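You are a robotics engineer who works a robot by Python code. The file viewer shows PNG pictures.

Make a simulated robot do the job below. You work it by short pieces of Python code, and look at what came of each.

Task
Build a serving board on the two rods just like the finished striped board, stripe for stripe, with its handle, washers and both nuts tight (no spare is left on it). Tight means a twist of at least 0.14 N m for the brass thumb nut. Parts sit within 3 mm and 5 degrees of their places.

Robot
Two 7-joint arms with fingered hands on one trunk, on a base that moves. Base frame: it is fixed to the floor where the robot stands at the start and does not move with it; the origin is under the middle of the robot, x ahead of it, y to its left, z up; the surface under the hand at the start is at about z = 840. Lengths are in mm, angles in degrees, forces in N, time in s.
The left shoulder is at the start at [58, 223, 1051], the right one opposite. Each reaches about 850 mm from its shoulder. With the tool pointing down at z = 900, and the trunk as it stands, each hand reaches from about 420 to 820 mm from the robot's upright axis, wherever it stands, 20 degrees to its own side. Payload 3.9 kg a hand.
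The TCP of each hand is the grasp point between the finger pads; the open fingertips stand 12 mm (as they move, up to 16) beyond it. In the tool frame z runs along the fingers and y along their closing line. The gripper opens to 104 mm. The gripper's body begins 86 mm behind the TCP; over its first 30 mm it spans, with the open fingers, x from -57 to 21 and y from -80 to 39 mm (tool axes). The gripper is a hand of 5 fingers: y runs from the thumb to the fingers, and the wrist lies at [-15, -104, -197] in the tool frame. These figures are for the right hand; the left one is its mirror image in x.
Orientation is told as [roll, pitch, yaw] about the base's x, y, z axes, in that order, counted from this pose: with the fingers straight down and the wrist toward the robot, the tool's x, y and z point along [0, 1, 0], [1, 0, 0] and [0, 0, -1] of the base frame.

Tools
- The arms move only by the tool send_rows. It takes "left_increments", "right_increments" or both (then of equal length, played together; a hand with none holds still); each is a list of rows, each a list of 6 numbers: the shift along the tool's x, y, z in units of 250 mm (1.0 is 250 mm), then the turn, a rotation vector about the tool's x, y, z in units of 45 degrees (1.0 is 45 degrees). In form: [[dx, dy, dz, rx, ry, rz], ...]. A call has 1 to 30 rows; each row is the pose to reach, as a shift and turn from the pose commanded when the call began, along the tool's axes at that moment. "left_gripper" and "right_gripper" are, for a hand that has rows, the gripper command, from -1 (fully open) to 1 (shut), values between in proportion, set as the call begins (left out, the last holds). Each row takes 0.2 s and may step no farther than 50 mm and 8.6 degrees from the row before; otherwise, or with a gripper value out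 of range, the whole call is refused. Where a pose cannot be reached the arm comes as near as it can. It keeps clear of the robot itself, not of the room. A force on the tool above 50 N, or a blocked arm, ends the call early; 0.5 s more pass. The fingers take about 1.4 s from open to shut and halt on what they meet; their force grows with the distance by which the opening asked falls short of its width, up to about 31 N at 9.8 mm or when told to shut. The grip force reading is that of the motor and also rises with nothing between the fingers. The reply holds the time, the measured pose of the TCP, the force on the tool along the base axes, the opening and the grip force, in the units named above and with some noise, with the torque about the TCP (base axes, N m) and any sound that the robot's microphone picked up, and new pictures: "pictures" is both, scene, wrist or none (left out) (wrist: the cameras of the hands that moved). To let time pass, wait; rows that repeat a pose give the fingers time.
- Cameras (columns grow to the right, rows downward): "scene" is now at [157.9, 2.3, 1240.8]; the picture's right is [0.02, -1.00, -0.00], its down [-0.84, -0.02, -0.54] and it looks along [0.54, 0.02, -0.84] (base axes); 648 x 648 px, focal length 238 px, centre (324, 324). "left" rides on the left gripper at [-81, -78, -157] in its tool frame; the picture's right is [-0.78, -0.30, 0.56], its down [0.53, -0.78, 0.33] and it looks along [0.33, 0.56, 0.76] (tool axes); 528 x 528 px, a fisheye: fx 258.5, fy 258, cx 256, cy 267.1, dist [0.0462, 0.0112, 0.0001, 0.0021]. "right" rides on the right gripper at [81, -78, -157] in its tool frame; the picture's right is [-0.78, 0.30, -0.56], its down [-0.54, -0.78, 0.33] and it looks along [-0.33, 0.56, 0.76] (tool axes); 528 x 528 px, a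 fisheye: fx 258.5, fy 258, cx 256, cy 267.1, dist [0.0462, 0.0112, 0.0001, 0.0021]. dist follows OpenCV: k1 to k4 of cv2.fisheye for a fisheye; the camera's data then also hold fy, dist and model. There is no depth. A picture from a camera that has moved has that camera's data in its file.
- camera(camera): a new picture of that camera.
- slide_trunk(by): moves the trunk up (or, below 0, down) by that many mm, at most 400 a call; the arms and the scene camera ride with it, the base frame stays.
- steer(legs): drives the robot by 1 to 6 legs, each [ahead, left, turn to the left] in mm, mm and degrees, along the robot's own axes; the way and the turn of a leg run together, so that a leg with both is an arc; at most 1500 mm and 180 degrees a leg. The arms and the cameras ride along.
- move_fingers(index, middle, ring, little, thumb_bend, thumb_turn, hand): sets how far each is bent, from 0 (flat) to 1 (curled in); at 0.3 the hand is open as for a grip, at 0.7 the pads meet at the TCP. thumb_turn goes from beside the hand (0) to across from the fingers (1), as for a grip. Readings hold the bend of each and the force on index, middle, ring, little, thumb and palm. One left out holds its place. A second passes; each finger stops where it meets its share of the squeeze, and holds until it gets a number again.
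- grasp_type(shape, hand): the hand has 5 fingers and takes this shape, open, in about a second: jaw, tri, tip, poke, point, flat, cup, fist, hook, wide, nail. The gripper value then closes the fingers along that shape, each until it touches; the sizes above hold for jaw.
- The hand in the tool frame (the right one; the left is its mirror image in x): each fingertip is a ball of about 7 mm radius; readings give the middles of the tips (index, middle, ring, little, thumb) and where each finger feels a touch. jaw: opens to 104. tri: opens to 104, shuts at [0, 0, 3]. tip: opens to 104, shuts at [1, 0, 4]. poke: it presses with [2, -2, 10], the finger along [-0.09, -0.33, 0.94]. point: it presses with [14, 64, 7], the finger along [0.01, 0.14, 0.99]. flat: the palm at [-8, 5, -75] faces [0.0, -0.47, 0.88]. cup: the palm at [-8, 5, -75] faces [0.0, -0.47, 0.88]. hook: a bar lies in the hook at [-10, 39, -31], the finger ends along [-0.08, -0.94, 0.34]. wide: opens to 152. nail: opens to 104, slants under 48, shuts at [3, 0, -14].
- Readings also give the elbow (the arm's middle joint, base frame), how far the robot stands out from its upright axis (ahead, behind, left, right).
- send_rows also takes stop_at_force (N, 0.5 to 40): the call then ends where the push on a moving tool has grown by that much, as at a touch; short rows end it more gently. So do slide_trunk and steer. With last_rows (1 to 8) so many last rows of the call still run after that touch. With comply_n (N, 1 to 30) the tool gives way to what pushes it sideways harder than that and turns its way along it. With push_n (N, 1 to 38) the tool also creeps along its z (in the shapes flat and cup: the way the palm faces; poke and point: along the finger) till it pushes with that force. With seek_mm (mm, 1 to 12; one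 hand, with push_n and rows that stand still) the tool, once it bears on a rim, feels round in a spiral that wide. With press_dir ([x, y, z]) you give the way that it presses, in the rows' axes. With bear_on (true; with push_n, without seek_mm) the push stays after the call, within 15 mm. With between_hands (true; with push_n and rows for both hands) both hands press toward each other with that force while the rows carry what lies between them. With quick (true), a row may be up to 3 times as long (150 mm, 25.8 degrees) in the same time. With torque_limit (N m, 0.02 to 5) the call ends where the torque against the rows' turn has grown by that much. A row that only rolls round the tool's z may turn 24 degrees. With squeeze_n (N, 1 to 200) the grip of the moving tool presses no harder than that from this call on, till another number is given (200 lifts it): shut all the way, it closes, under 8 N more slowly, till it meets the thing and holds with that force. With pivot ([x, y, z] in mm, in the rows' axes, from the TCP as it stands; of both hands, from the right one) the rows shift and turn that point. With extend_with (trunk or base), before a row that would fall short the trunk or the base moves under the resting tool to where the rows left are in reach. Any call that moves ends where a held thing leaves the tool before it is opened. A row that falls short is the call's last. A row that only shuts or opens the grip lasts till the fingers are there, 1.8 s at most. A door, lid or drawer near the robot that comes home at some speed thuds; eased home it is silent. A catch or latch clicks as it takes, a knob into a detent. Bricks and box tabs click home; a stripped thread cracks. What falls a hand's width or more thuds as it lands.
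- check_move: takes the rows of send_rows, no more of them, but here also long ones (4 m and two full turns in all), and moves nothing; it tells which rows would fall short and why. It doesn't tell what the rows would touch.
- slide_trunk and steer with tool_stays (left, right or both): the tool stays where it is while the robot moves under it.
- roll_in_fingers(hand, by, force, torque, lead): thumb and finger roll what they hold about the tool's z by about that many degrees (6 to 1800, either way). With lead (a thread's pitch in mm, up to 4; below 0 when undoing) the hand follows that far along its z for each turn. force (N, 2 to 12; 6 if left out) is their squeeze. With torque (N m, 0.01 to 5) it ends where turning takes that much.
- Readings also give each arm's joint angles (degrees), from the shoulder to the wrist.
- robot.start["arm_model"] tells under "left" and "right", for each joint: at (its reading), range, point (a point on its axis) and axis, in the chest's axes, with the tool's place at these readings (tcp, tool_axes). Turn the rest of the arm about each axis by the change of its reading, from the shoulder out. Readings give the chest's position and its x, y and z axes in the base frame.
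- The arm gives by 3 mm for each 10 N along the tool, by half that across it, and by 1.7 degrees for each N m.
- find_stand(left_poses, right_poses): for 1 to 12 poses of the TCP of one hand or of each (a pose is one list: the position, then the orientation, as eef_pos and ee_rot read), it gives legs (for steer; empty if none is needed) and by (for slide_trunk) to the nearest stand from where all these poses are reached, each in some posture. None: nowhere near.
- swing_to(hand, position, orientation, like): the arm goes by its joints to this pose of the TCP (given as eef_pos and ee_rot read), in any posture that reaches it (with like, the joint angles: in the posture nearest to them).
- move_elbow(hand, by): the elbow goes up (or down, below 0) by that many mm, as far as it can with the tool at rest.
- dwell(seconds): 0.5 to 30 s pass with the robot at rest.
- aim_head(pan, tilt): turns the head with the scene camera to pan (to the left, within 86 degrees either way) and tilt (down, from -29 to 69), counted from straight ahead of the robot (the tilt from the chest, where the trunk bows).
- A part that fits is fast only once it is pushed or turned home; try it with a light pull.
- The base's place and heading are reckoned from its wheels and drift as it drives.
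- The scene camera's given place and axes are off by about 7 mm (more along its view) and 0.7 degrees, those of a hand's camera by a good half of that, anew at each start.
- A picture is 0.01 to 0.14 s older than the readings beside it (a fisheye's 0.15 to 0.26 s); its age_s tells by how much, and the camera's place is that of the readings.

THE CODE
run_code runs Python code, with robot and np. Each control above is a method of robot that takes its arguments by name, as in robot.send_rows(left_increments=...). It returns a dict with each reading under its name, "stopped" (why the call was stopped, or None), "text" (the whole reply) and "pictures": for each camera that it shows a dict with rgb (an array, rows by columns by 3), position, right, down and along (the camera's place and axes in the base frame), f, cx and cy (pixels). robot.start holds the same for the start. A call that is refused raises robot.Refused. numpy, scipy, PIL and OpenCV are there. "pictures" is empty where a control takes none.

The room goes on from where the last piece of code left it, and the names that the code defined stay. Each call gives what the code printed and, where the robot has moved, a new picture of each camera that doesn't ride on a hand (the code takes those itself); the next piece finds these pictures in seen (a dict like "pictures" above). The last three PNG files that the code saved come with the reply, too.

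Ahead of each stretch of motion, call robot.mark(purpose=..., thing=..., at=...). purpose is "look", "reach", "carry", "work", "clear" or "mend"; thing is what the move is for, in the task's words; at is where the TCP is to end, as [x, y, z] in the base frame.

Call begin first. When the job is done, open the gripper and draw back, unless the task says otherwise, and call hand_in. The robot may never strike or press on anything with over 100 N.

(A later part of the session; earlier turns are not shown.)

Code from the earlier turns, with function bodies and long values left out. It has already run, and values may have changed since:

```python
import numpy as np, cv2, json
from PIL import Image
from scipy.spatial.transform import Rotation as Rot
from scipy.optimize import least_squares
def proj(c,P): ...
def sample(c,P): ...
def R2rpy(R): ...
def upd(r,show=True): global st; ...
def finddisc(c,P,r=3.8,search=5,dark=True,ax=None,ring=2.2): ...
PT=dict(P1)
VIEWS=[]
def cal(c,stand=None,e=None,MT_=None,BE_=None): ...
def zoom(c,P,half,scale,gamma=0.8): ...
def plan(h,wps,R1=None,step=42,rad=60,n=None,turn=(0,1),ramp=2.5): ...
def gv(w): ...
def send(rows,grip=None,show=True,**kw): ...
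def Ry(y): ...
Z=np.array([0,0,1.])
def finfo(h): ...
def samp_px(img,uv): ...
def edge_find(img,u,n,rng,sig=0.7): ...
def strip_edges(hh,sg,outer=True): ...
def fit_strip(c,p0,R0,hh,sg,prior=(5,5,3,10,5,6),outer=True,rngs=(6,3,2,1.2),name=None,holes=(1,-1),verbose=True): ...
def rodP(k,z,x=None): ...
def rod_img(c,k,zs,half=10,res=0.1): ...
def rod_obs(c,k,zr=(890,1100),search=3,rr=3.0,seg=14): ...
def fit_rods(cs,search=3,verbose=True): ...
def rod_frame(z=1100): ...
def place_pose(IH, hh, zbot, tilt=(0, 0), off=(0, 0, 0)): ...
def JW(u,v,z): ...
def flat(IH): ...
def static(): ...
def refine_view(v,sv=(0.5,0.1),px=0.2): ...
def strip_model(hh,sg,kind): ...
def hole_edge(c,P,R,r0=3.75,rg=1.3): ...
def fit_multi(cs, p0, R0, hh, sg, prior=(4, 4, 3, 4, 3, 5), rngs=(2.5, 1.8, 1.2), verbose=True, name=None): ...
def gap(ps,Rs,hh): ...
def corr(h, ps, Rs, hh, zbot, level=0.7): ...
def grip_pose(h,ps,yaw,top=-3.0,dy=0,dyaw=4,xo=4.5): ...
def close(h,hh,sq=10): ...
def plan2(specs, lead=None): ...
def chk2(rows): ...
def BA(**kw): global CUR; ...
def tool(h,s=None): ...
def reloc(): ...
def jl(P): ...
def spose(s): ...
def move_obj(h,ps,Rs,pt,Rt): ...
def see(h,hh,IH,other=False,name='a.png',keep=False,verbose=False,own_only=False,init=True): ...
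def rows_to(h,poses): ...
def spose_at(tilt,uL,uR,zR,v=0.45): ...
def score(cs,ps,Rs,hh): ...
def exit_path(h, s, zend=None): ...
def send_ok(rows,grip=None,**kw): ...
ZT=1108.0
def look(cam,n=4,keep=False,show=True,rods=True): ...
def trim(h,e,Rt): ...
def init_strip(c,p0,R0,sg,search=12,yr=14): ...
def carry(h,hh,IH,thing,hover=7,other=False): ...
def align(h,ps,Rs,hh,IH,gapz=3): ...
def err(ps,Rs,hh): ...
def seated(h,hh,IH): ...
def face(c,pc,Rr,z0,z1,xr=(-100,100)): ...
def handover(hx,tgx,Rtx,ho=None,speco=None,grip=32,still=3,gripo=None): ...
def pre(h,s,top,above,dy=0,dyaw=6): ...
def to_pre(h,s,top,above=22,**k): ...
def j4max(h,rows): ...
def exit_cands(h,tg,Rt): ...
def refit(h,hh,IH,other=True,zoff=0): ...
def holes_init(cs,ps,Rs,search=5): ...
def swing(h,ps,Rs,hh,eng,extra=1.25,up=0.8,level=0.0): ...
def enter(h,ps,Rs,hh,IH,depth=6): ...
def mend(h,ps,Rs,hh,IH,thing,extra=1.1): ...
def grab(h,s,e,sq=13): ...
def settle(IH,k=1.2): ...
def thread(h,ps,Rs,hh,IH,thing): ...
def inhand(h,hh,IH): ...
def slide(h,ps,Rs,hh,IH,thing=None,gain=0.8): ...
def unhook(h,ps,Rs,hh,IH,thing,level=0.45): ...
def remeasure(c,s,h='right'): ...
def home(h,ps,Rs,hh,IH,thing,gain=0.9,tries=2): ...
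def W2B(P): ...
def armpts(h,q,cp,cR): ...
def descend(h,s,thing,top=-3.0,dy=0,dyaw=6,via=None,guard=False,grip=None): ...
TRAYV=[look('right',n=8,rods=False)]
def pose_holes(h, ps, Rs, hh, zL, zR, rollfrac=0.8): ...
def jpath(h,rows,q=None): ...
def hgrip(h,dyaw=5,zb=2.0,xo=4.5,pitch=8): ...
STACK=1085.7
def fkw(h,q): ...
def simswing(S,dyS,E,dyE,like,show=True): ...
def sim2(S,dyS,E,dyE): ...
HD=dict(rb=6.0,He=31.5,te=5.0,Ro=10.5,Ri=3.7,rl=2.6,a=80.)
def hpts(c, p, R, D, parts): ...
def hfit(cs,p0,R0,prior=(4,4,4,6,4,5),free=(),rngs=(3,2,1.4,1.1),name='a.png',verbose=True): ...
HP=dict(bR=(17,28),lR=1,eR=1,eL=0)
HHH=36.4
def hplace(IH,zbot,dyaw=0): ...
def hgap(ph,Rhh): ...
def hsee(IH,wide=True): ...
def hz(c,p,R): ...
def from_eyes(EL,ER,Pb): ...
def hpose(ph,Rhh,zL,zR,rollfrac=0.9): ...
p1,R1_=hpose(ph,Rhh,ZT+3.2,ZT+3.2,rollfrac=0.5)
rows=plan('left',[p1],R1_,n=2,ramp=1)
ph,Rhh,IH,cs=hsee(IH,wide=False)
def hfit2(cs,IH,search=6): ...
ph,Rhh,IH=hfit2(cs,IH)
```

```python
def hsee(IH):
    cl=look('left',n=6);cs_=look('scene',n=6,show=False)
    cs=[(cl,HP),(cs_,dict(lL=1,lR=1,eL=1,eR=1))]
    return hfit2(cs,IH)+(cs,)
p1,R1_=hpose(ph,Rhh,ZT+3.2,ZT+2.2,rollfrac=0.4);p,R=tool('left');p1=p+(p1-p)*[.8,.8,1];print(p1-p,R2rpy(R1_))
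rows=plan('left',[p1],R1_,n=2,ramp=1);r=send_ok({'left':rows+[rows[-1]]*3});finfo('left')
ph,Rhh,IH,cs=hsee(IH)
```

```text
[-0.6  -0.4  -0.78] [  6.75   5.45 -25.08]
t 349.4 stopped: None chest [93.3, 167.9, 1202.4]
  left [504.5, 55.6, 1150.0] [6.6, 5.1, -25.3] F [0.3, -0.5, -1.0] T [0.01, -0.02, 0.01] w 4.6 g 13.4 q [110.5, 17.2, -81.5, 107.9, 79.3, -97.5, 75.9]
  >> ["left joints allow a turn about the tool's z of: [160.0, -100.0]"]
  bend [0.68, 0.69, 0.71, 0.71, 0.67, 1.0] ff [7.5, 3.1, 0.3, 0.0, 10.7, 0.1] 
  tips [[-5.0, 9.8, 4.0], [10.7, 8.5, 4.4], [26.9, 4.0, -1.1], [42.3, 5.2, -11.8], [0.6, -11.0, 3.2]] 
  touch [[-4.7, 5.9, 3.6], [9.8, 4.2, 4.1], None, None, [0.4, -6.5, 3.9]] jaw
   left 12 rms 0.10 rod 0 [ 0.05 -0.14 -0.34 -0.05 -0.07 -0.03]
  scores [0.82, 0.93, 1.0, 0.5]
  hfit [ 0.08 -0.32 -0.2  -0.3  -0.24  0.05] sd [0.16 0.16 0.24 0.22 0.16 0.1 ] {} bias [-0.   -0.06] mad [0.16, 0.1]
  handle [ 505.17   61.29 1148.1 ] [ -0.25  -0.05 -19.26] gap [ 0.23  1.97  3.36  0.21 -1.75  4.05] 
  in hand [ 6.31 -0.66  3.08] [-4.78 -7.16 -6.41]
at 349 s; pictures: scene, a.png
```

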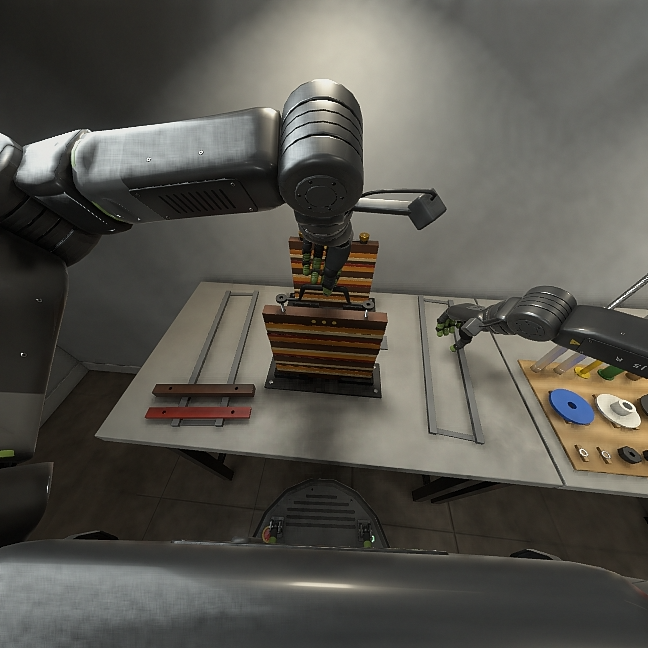

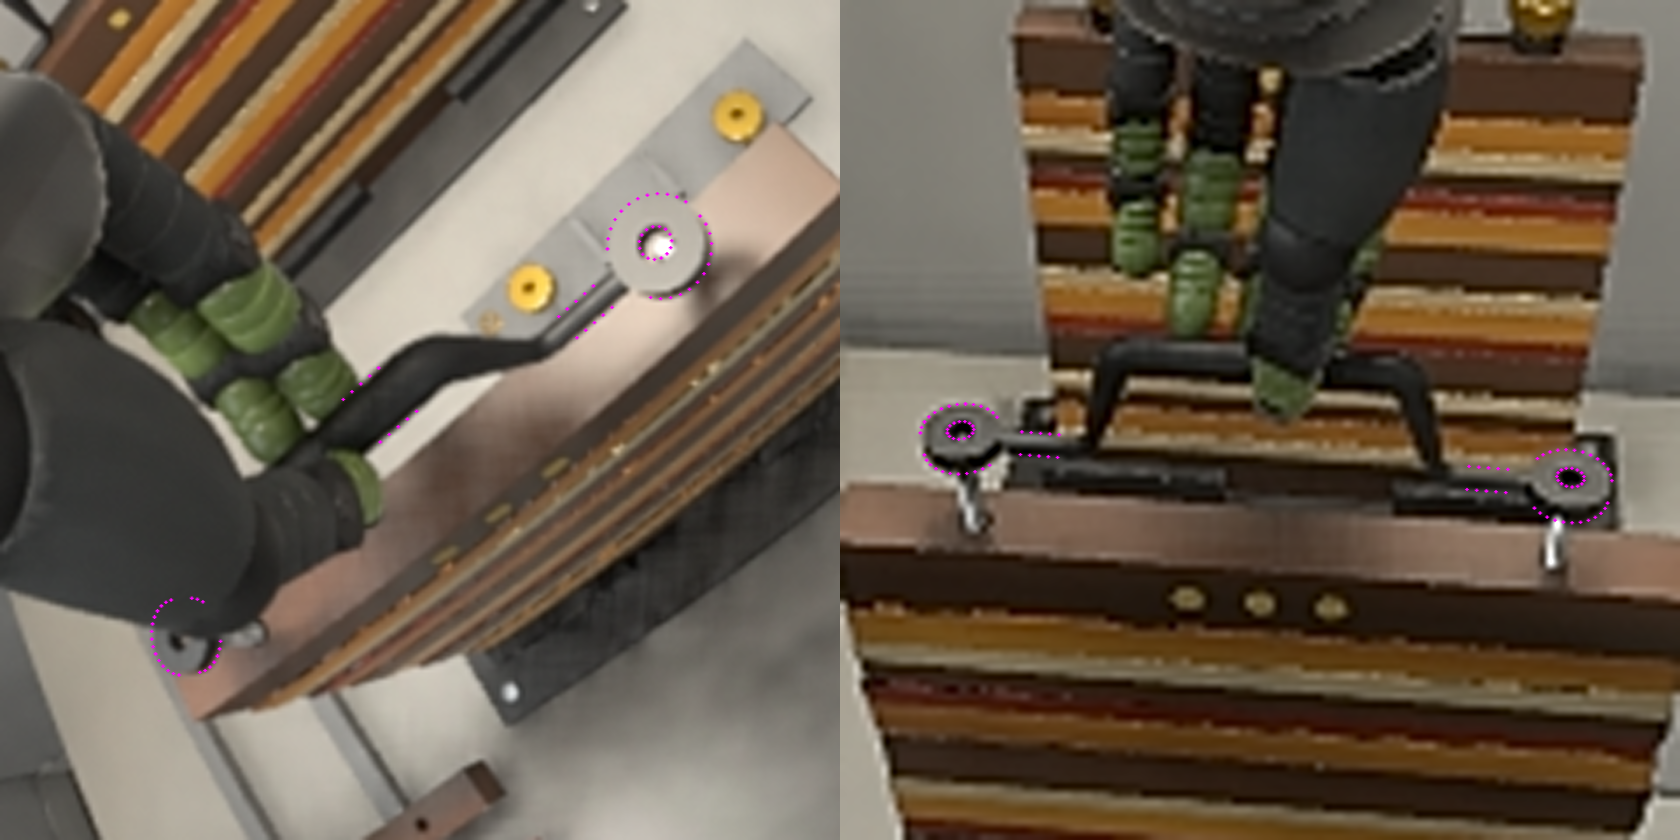

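```python
p,R=tool('left');pa,Ra=hpose(ph,Rhh,ZT+2,ZT+2,rollfrac=0)
Ra=R@Rot.from_rotvec(Rot.from_matrix(R.T@Ra).as_rotvec()*0.8).as_matrix()
rows=rows_to('left',[(pa,Ra),(pa-3.2*Z,Ra)]+[(pa-6.5*Z,Ra)]*3)
r=send({'left':rows},stop_at_force=2.2);finfo('left')
ph,Rhh,IH,cs=hsee(IH)
```

```text
t 351.0 stopped: None chest [93.4, 167.8, 1202.4]
  left [503.7, 55.3, 1141.1] [6.7, 5.2, -24.1] F [0.2, -0.3, 0.0] T [0.01, 0.0, 0.0] w 3.9 g 13.4 q [109.9, 16.9, -82.2, 108.5, 78.6, -97.6, 77.6]
  >> ["left joints allow a turn about the tool's z of: [160.0, -100.0]"]
  bend [0.67, 0.69, 0.71, 0.71, 0.67, 1.0] ff [7.3, 3.1, 0.2, 0.1, 10.0, 0.0] 
  tips [[-5.0, 9.8, 4.0], [10.7, 8.5, 4.4], [26.9, 4.0, -1.1], [42.3, 5.2, -11.8], [0.6, -11.0, 3.2]] 
  touch [[-6.0, 5.7, 5.0], [9.9, 4.4, 6.8], None, None, [-0.7, -6.1, 4.0]] jaw
   left 12 rms 0.11 rod 0 [-0.14 -0.04 -0.35  0.08 -0.01  0.05]
  scores [0.34, 0.09, 1.0, 0.5]
  hfit [ 0.33 -0.09 -0.09  0.1  -0.49  0.2 ] sd [0.16 0.16 0.24 0.23 0.16 0.09] {} bias [0.   0.01] mad [0.15, 0.2]
  handle [ 504.42   60.97 1139.29] [ -0.05   0.01 -18.65] gap [-0.16  0.46 -5.18 -0.22 -1.55 -5.04] 
  in hand [ 6.44 -0.76  3.06] [-4.81 -7.   -5.98]
at 351 s; pictures: scene, a.png
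```

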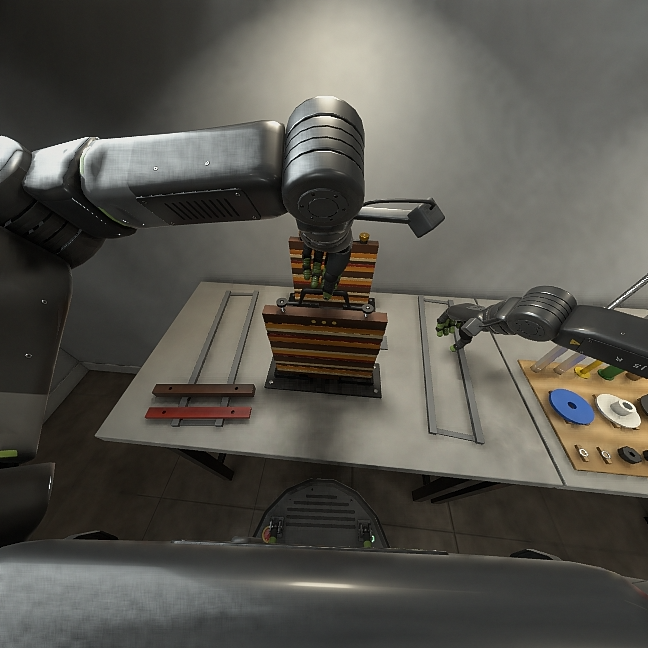

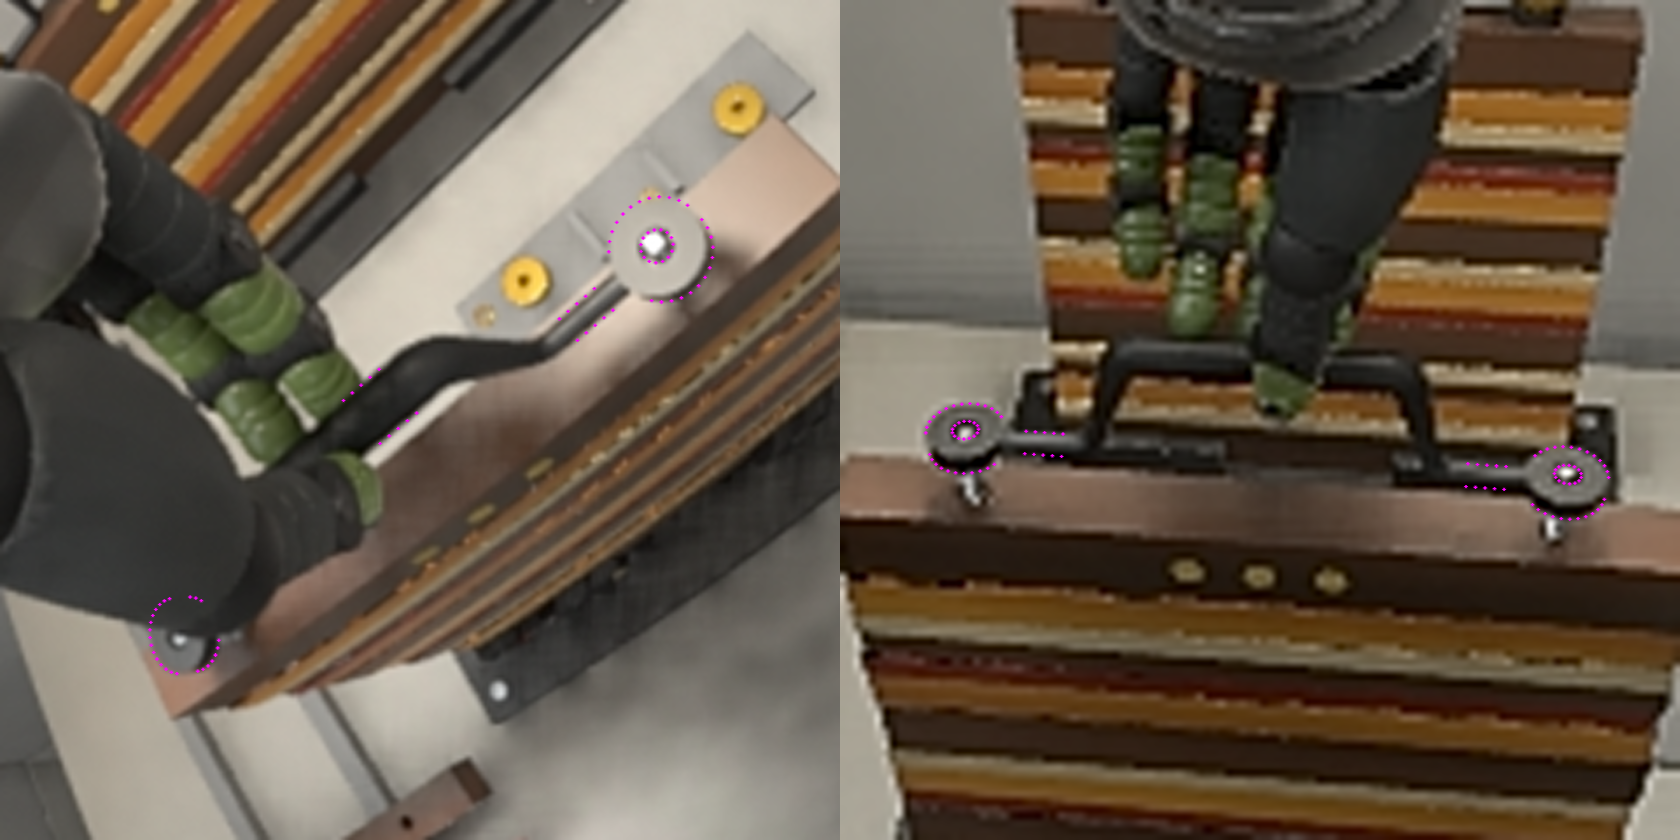

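```python
p,R=tool('left');pa,Ra=hpose(ph,Rhh,ZT-5.1,ZT-5.1,rollfrac=0)
Ra=R@Rot.from_rotvec(Rot.from_matrix(R.T@Ra).as_rotvec()*0.7).as_matrix()
rows=rows_to('left',[(pa-z*Z,Ra) for z in (4,8.5,13,16.5,19.5,22.5)])
r=send({'left':rows},stop_at_force=2.5);finfo('left')
cl=look('left',n=6);cs_=look('scene',n=6,show=False);p,R=tool('left')
cs=[(cl,HP),(cs_,dict(lL=1,lR=1,eL=0,eR=0))]
ph,Rhh,D=hfit(cs,p+R@IH[0],R@IH[1],prior=(1,1,1,4,2,2),rngs=(2.5,1.4,1.0));print(R2rpy(Rhh),hgap(ph,Rhh),'underside',ph[2]-HHH,STACK)
```

```text
t 352.8 stopped: stopped in row 6 (left hand): the force on the tool changed by as much as was asked; the commanded pose now lies on the row's line, as far along as the tool got chest [93.4, 168.0, 1202.4]
  left [504.5, 54.4, 1124.4] [6.7, 5.2, -23.8] F [-0.7, 0.0, 1.1] T [-0.03, -0.01, -0.02] w 4.0 g 13.1 q [108.2, 16.8, -83.5, 109.5, 76.7, -97.0, 79.1]
  >> ["left joints allow a turn about the tool's z of: [170.0, -110.0]", "stopped in row 6 (left hand): the force on the tool changed by as much as was asked; the commanded pose now lies on the row's line, as far along as the tool got"]
  bend [0.67, 0.69, 0.71, 0.71, 0.67, 1.0] ff [7.4, 3.3, 0.2, 0.1, 10.9, 0.1] 
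  tips [[-5.0, 9.8, 4.0], [10.7, 8.5, 4.4], [26.9, 4.0, -1.1], [42.3, 5.2, -11.8], [0.6, -11.0, 3.2]] 
  touch [[-5.8, 4.2, 5.6], [10.4, 3.8, 6.2], [26.1, 0.2, 5.1], None, [1.6, -6.9, 3.5]] jaw
   left 12 rms 0.16 rod 0 [ 0.09 -0.1  -0.15 -0.09 -0.08 -0.08]
  hfit [ 0.33 -0.07 -0.39  0.55 -0.57  0.96] sd [0.15 0.18 0.31 0.22 0.19 0.1 ] {} bias [-0.13 -0.02] mad [0.11, 0.17]
[ -0.57   0.58 -19.1 ] [[ -0.5    1.31 -22.44]
 [ -0.52  -1.95 -20.84]] underside 1086.3563155631894 1085.7
at 353 s; pictures: scene, a.png
```

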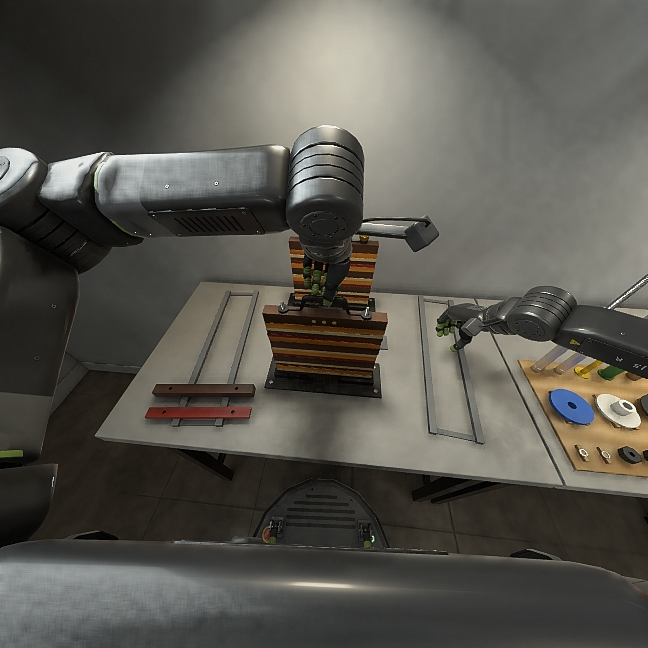

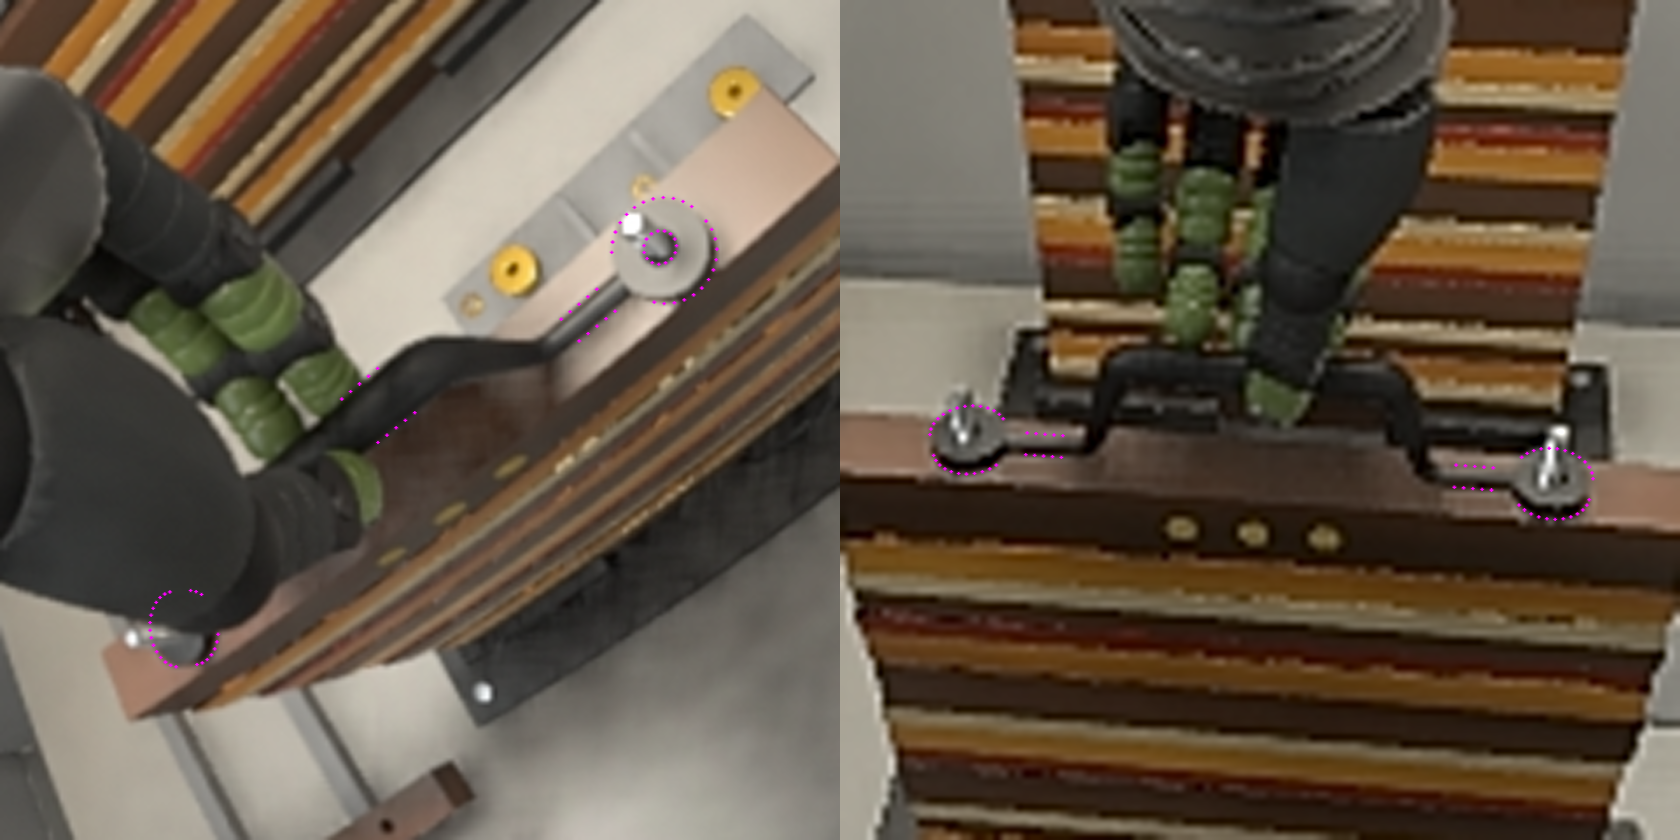

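```python
cr_=look('right',n=10,rods=False);cl=look('left',n=10,rods=False)
TRAYV+= [cr_,cl]
allv=TRAYV+[cal(v['c'],v['stand'],v['e']) for v in VIEWS]
rowsI=[]
for k in ('wL','wR','nL','nR'):
    cand=[]
    for c in allv:
        uv=proj(c,PT[k])[0];Hn=c['rgb'].shape[0];d=np.linalg.norm(c['position']-PT[k])
        if 15<uv.min() and uv.max()<Hn-15 and (PT[k]-c['position'])@c['along']>0 and (c['cam']=='scene' or np.hypot(*(uv-[c['cx'],c['cy']]))<285): cand.append((d,c))
    cand.sort(key=lambda x:x[0]);print(k,[(round(d),c['cam'],jl(c['position']).round(0).tolist()) for d,c in cand[:6]])
    rowsI.append(np.hstack([zoom(c,PT[k],18,8)[0] for d,c in cand[:6]]))
Image.fromarray(np.vstack(rowsI)).save('a.png')
```

```text
right 5 rms 0.19 rod 0 [ 0.81  1.05  0.19  0.03  0.06 -0.1 ]
   left 12 rms 0.16 rod 0 [ 0.09 -0.1  -0.14 -0.09 -0.08 -0.08]
wL [(296, 'right', [-86.0, 73.0, 1040.0]), (335, 'left', [7.0, 221.0, 1092.0]), (401, 'left', [-162.0, 9.0, 1117.0]), (401, 'right', [-85.0, 76.0, 1181.0]), (409, 'left', [-82.0, -69.0, 1181.0]), (411, 'right', [-21.0, -263.0, 1091.0])]
wR [(319, 'right', [-86.0, 73.0, 1040.0]), (326, 'right', [-78.0, -240.0, 1053.0]), (335, 'right', [-21.0, -263.0, 1091.0]), (369, 'right', [-173.0, -220.0, 1026.0]), (386, 'right', [-177.0, -221.0, 1053.0]), (387, 'right', [-206.0, -218.0, 1007.0])]
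nL [(290, 'right', [-86.0, 73.0, 1040.0]), (378, 'right', [-21.0, -263.0, 1091.0]), (387, 'left', [-162.0, 9.0, 1117.0]), (389, 'left', [-82.0, -69.0, 1181.0]), (392, 'right', [-85.0, 76.0, 1181.0]), (422, 'right', [-177.0, -221.0, 1053.0])]
nR [(227, 'right', [26.0, -253.0, 1037.0]), (291, 'right', [-78.0, -240.0, 1053.0]), (294, 'right', [-21.0, -263.0, 1091.0]), (343, 'right', [-173.0, -220.0, 1026.0]), (347, 'right', [-86.0, 73.0, 1040.0]), (361, 'right', [-177.0, -221.0, 1053.0])]
at 353 s; pictures: a.png
```

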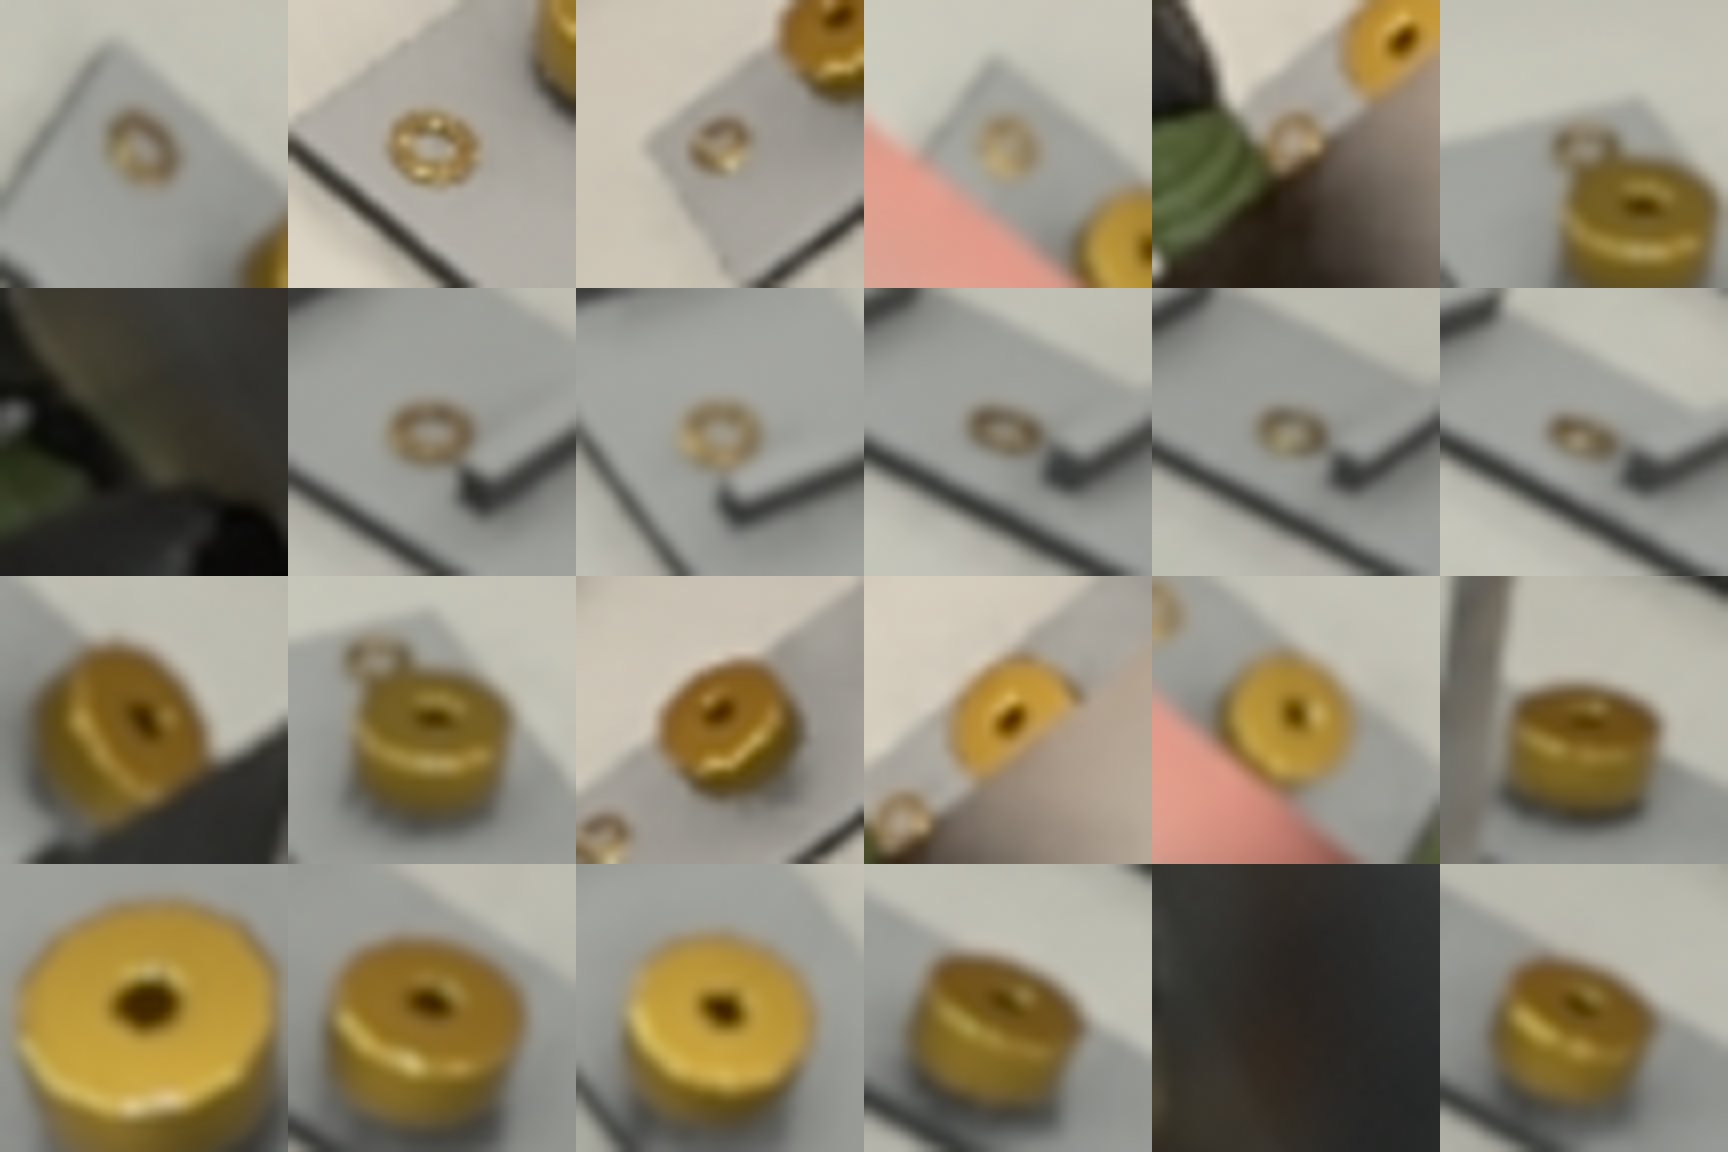

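```python
def ortho(c,z,u0=90,u1=165,v0=-175,v1=60,res=0.16):
    m,y=rod_frame();Rj=Ry(y);U=np.arange(u1,u0,-res);V=np.arange(v1,v0,-res)
    G=np.r_[m[:2],z]+U[:,None,None]*Rj[:,1]+V[None,:,None]*Rj[:,0]
    im=np.clip(sample(c,G),0,255).astype(np.uint8).copy()
    for u in range(u0+10-u0%10,u1,10): cv2.line(im,(0,int((u1-u)/res)),(12,int((u1-u)/res)),(255,0,0),1);cv2.putText(im,str(u),(14,int((u1-u)/res)+4),0,.4,(255,0,0))
    for v in range(v0+10-v0%10,v1,10): cv2.line(im,(int((v1-v)/res),0),(int((v1-v)/res),10),(255,0,0),1);cv2.putText(im,str(v),(int((v1-v)/res)-12,22),0,.4,(255,0,0))
    return im
def findv(pos):
    return min(allv,key=lambda c:np.linalg.norm(jl(c['position'])-pos))
V1=findv([-78,-240,1053]);V2=findv([-21,-263,1091]);V3=findv([7,221,1092]);V4=findv([-86,73,1040])
Image.fromarray(np.vstack([ortho(c,848.5) for c in (V1,V2,V3)])).save('a.png')
```

```text
at 353 s; pictures: a.png
```

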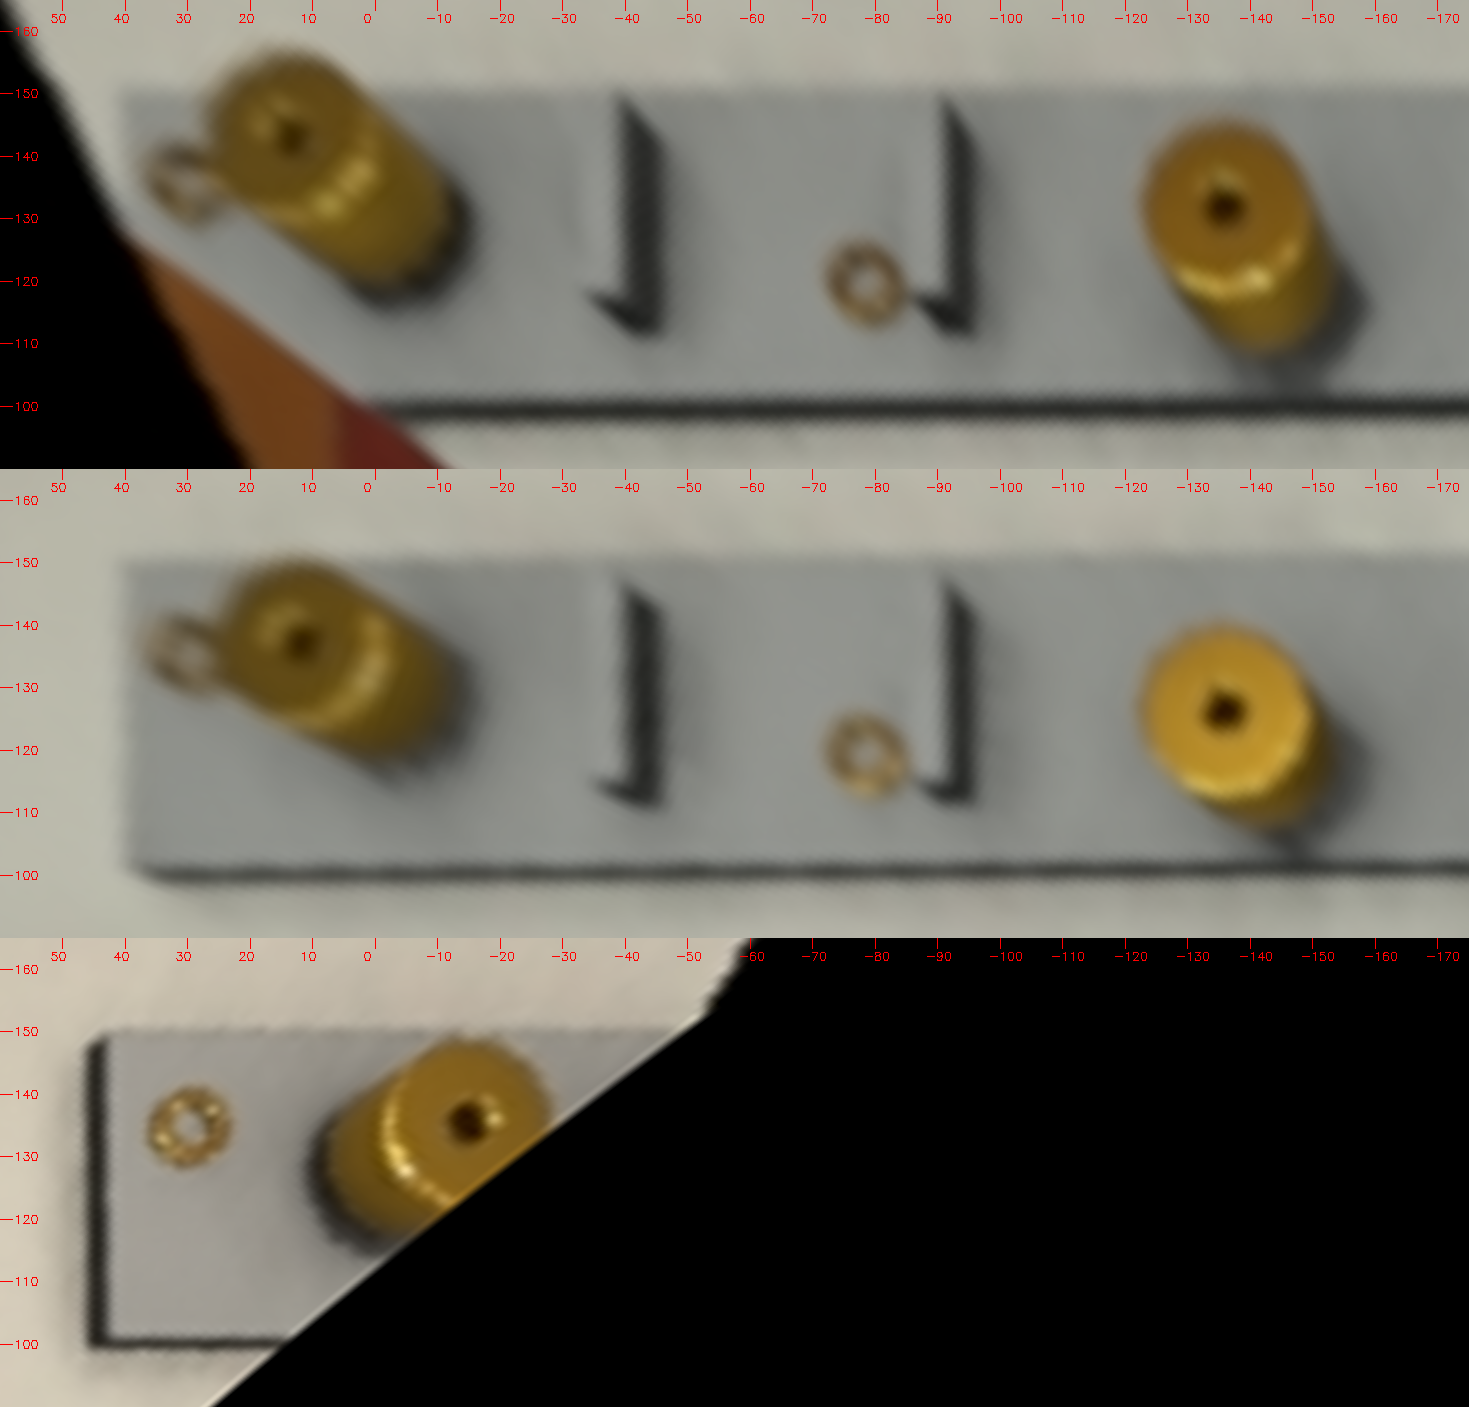

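```python
robot.mark(purpose='reach',thing='washer (right)',at=np.r_[PT['wR'][:2],851].round(1).tolist())
r=upd(robot.grasp_type(shape='nail',hand='right'),False);print(r['text'][-1500:]);finfo('right')
cr_=look('right',n=8,rods=False);cs_=look('scene',n=8,rods=False);p,R=tool('right')
im1,o=zoom(cr_,p-20*R[:,2],150,3);im2,o=zoom(cs_,p-30*R[:,2],50,9)
Image.fromarray(np.hstack([im1,im2])).save('a.png')
```

```text
time: 353.7
left_eef_pos: [504.4, 54.4, 1124.4]
left_ee_rot: [6.7, 5.2, -23.8]
left_wrist_force: [0.1, 0.0, 0.3]
left_torque: [-0.02, -0.01, 0.02]
left_gripper_width: 4.0
left_gripper_force: 13.1
left_shape: jaw
left_bend: [0.67, 0.69, 0.71, 0.71, 0.67, 1.0]
left_finger forces: [7.6, 3.4, 0.3, 0.0, 10.9, 0.0]
left_fingertips: [[-5.0, 9.8, 4.0], [10.7, 8.5, 4.4], [26.9, 4.0, -1.1], [42.3, 5.2, -11.8], [0.6, -11.0, 3.2]]
left_touch: [[-6.4, 4.8, 5.5], [9.9, 4.2, 6.4], -, -, [1.2, -6.7, 3.4]]
left_joint angles: [108.2, 16.8, -83.5, 109.5, 76.7, -97.0, 79.1]
left_elbow: [497.2, 375.9, 1300.1]
right_eef_pos: [487.8, -255.5, 933.6]
right_ee_rot: [-0.1, -0.3, 2.0]
right_wrist_force: [-0.4, -0.4, 0.9]
right_torque: [0.01, -0.04, 0.02]
right_gripper_width: 98.8
right_gripper_force: 0.2
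right_shape: nail
right_bend: [0.31, 0.91, 0.93, 0.94, 0.34, 0.97]
right_finger forces: [0.0, 0.0, 0.0, 0.0, 0.0, 0.0]
right_fingertips: [[0.7, 58.4, 3.5], [-9.5, -2.7, -45.4], [-24.6, -6.8, -52.6], [-35.4, -8.8, -58.2], [-0.1, -58.5, 2.5]]
right_joint angles: [92.5, 73.4, -104.8, 112.9, -115.5, 44.4, -146.0]
right_elbow: [107.6, -382.3, 1198.2]
trunk travel left (down, up): [-317.0, 74.0]
robot x, y, heading: [115.8, 166.3, -14.4]
stands out: [530.0, 357.0, 354.0, 603.0]
chest position: [93.2, 168.0, 1202.4]
chest axes: [[0.9686, -0.2478, -0.0222], [0.2479, 0.9688, 0.0016], [0.0211, -0.007, 0.9998]]
head pan, tilt: [1.4, 47.4]
  bend [0.31, 0.91, 0.93, 0.94, 0.34, 0.97] ff [0.0, 0.0, 0.0, 0.0, 0.0, 0.0] 
  tips [[0.7, 58.4, 3.5], [-9.5, -2.7, -45.4], [-24.6, -6.8, -52.6], [-35.4, -8.8, -58.2], [-0.1, -58.5, 2.5]] 
  touch None nail
   right 5 rms 0.15 rod 0 [ 0.93  1.01 -0.11  0.03  0.03 -0.13]
   scene 6 rms 0.09 rod 0 [ 0.06  0.02  0.04  0.    0.   -0.03]
at 354 s; pictures: scene, a.png
```

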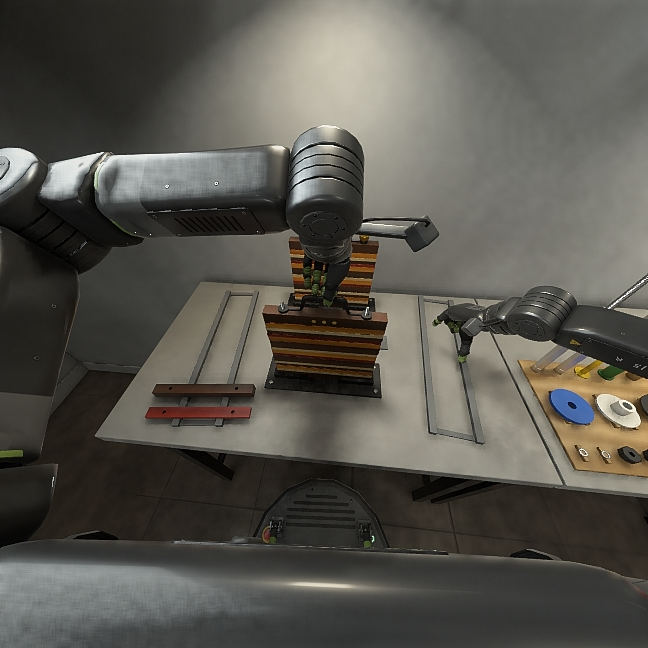

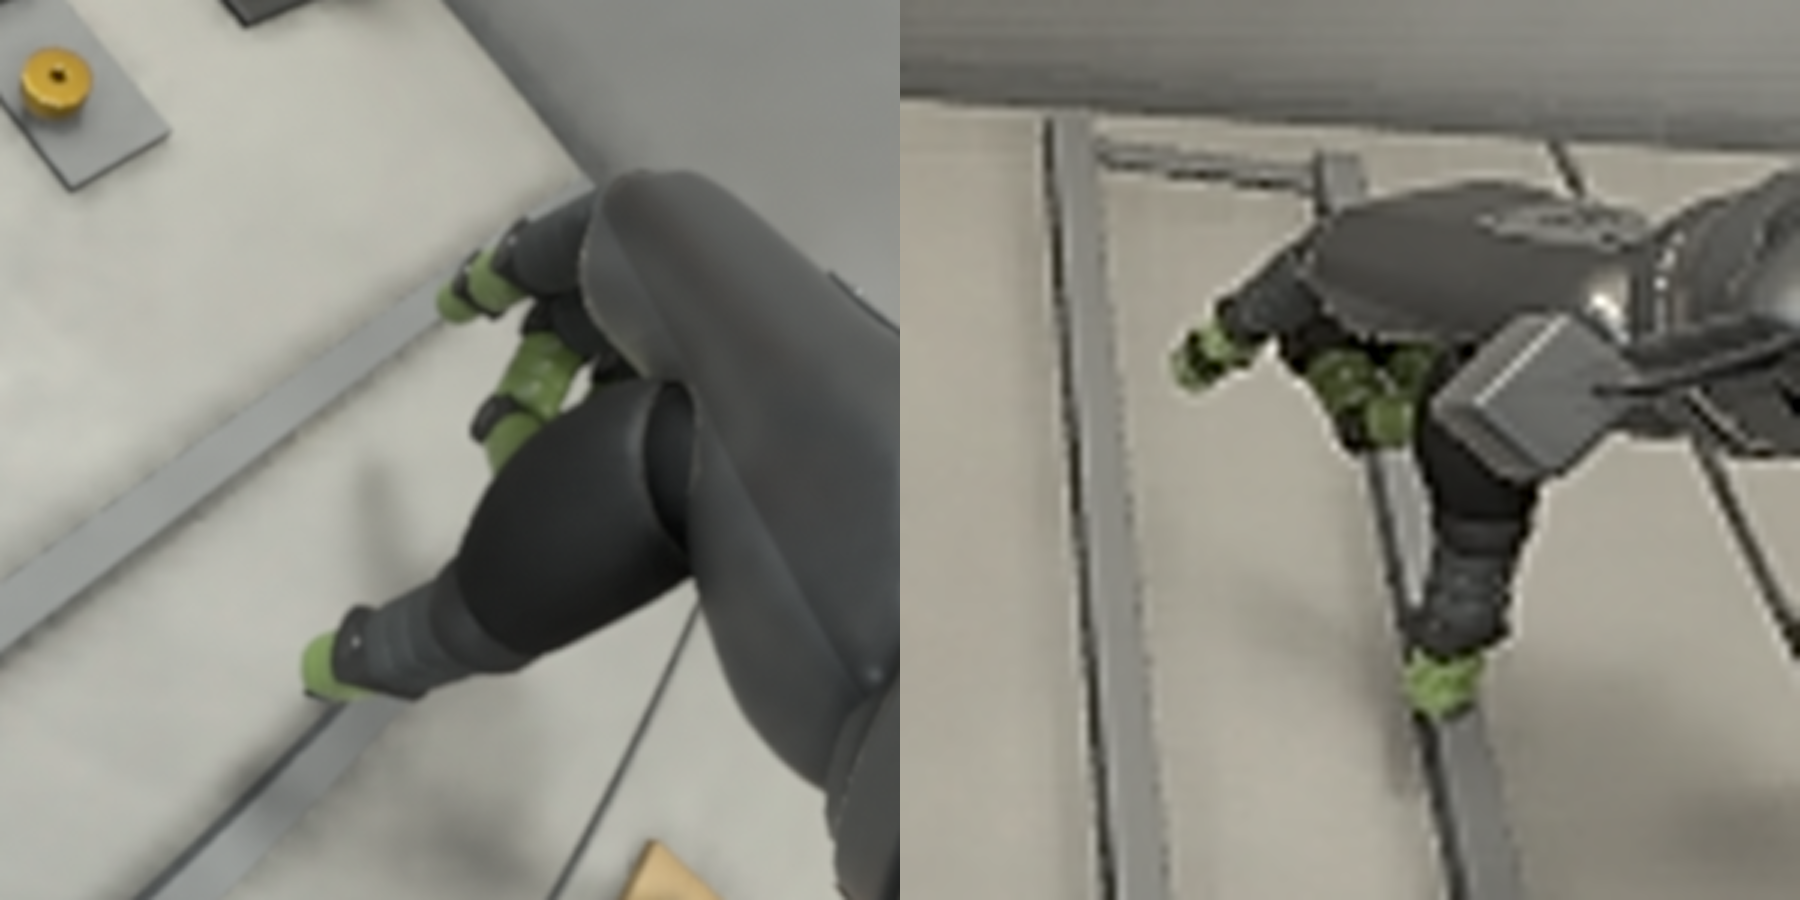

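```python
p,R=tool('left');EL_=JW(135,150,960)
sp=dict(wps=[p+42*Z,JW(60,170,1160),JW(125,190,1040),EL_],R1=Ry(-17.93-90),rad=[18,70,60],turn=(.14,.92),step=40)
rows=plan('left',**sp);rows=[[0]*6]*2+rows+[rows[-1]]*2
J=jpath('left',rows);print(len(rows),J[-1].round(0),J[:,7].max())
p0,R0=tool('left')
for r_ in rows[2:-2:2]:
    pp=p0+R0@np.array(r_[:3])*250;RR=R0@Rot.from_rotvec(np.radians(np.array(r_[3:])*45)).as_matrix();print(jl(pp).round(0),jl(pp+RR@[-81,-78,-157]).round(0))
robot.mark(purpose='clear',thing='handle',at=EL_.round(1).tolist())
r=send_ok({'left':rows,'right':[[0]*6]*len(rows)},{'left':gv(30),'right':gv(22)});finfo('right')
cr_=look('right',n=8,rods=False);cs_=look('scene',n=8,rods=False);cl=look('left',n=8,rods=False);p,R=tool('right')
im1,o=zoom(cr_,p-10*R[:,2],75,6);im2,o=zoom(cs_,p-10*R[:,2],30,15)
Image.fromarray(np.hstack([im1,im2])).save('a.png');Image.fromarray(np.clip(cl['rgb'],0,255).astype(np.uint8)).resize((1056,1056)).save('b.png')
```

```text
21 [ 77.  31. -70.  64. 107. -79. -66.   0.] 0.00319147625019177
[   0.   -7. 1133.] [ -74.  -99. 1286.]
[   8.   14. 1166.] [ -67.  -78. 1319.]
[  26.   68. 1164.] [ -67.    0. 1319.]
[  44.  121. 1161.] [ -61.   83. 1318.]
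[  70.  165. 1136.] [ -40.  158. 1295.]
[  98.  182. 1090.] [  -9.  206. 1249.]
[ 120.  181. 1038.] [  24.  235. 1196.]
[132. 163. 985.] [  51.  241. 1142.]
[135. 150. 960.] [  54.  228. 1117.]
t 359.9 stopped: None chest [94.1, 169.3, 1203.5]
  left [680.9, 165.5, 959.8] [0.0, 0.3, -107.6] F [-0.2, -0.6, 0.0] T [0.0, -0.02, 0.02] w 26.8 g 0.1 q [77.1, 32.2, -71.4, 65.2, 107.5, -77.9, -65.0]
  right [487.9, -255.4, 933.5] [-0.1, -0.3, 2.0] F [0.2, -1.4, 0.6] T [0.0, -0.04, 0.03] w 22.8 g 0.1 q [92.4, 73.5, -104.9, 112.9, -115.5, 44.2, -146.1]
  >> ["left joints allow a turn about the tool's z of: [50.0, -230.0]", "right joints allow a turn about the tool's z of: [330.0, -10.0]"]
  bend [0.72, 0.93, 0.95, 0.96, 0.5, 1.0] ff [0.0, 0.0, 0.1, 0.0, 0.0, 0.0] 
  tips [[2.2, 19.4, -13.5], [-8.0, -3.9, -47.4], [-25.3, -6.6, -55.5], [-35.6, -8.0, -62.3], [1.6, -19.2, -14.8]] 
  touch None nail
   right 5 rms 0.14 rod 0 [ 0.97  1.   -0.08  0.02  0.02 -0.14]
   scene 9 rms 0.08 rod 0 [ 0.1   0.03 -0.02 -0.    0.01 -0.01]
   left 8 rms 0.18 rod 0 [-1.41  0.52 -0.47  0.02 -0.01 -0.05]
at 360 s; pictures: scene, a.png, b.png
```

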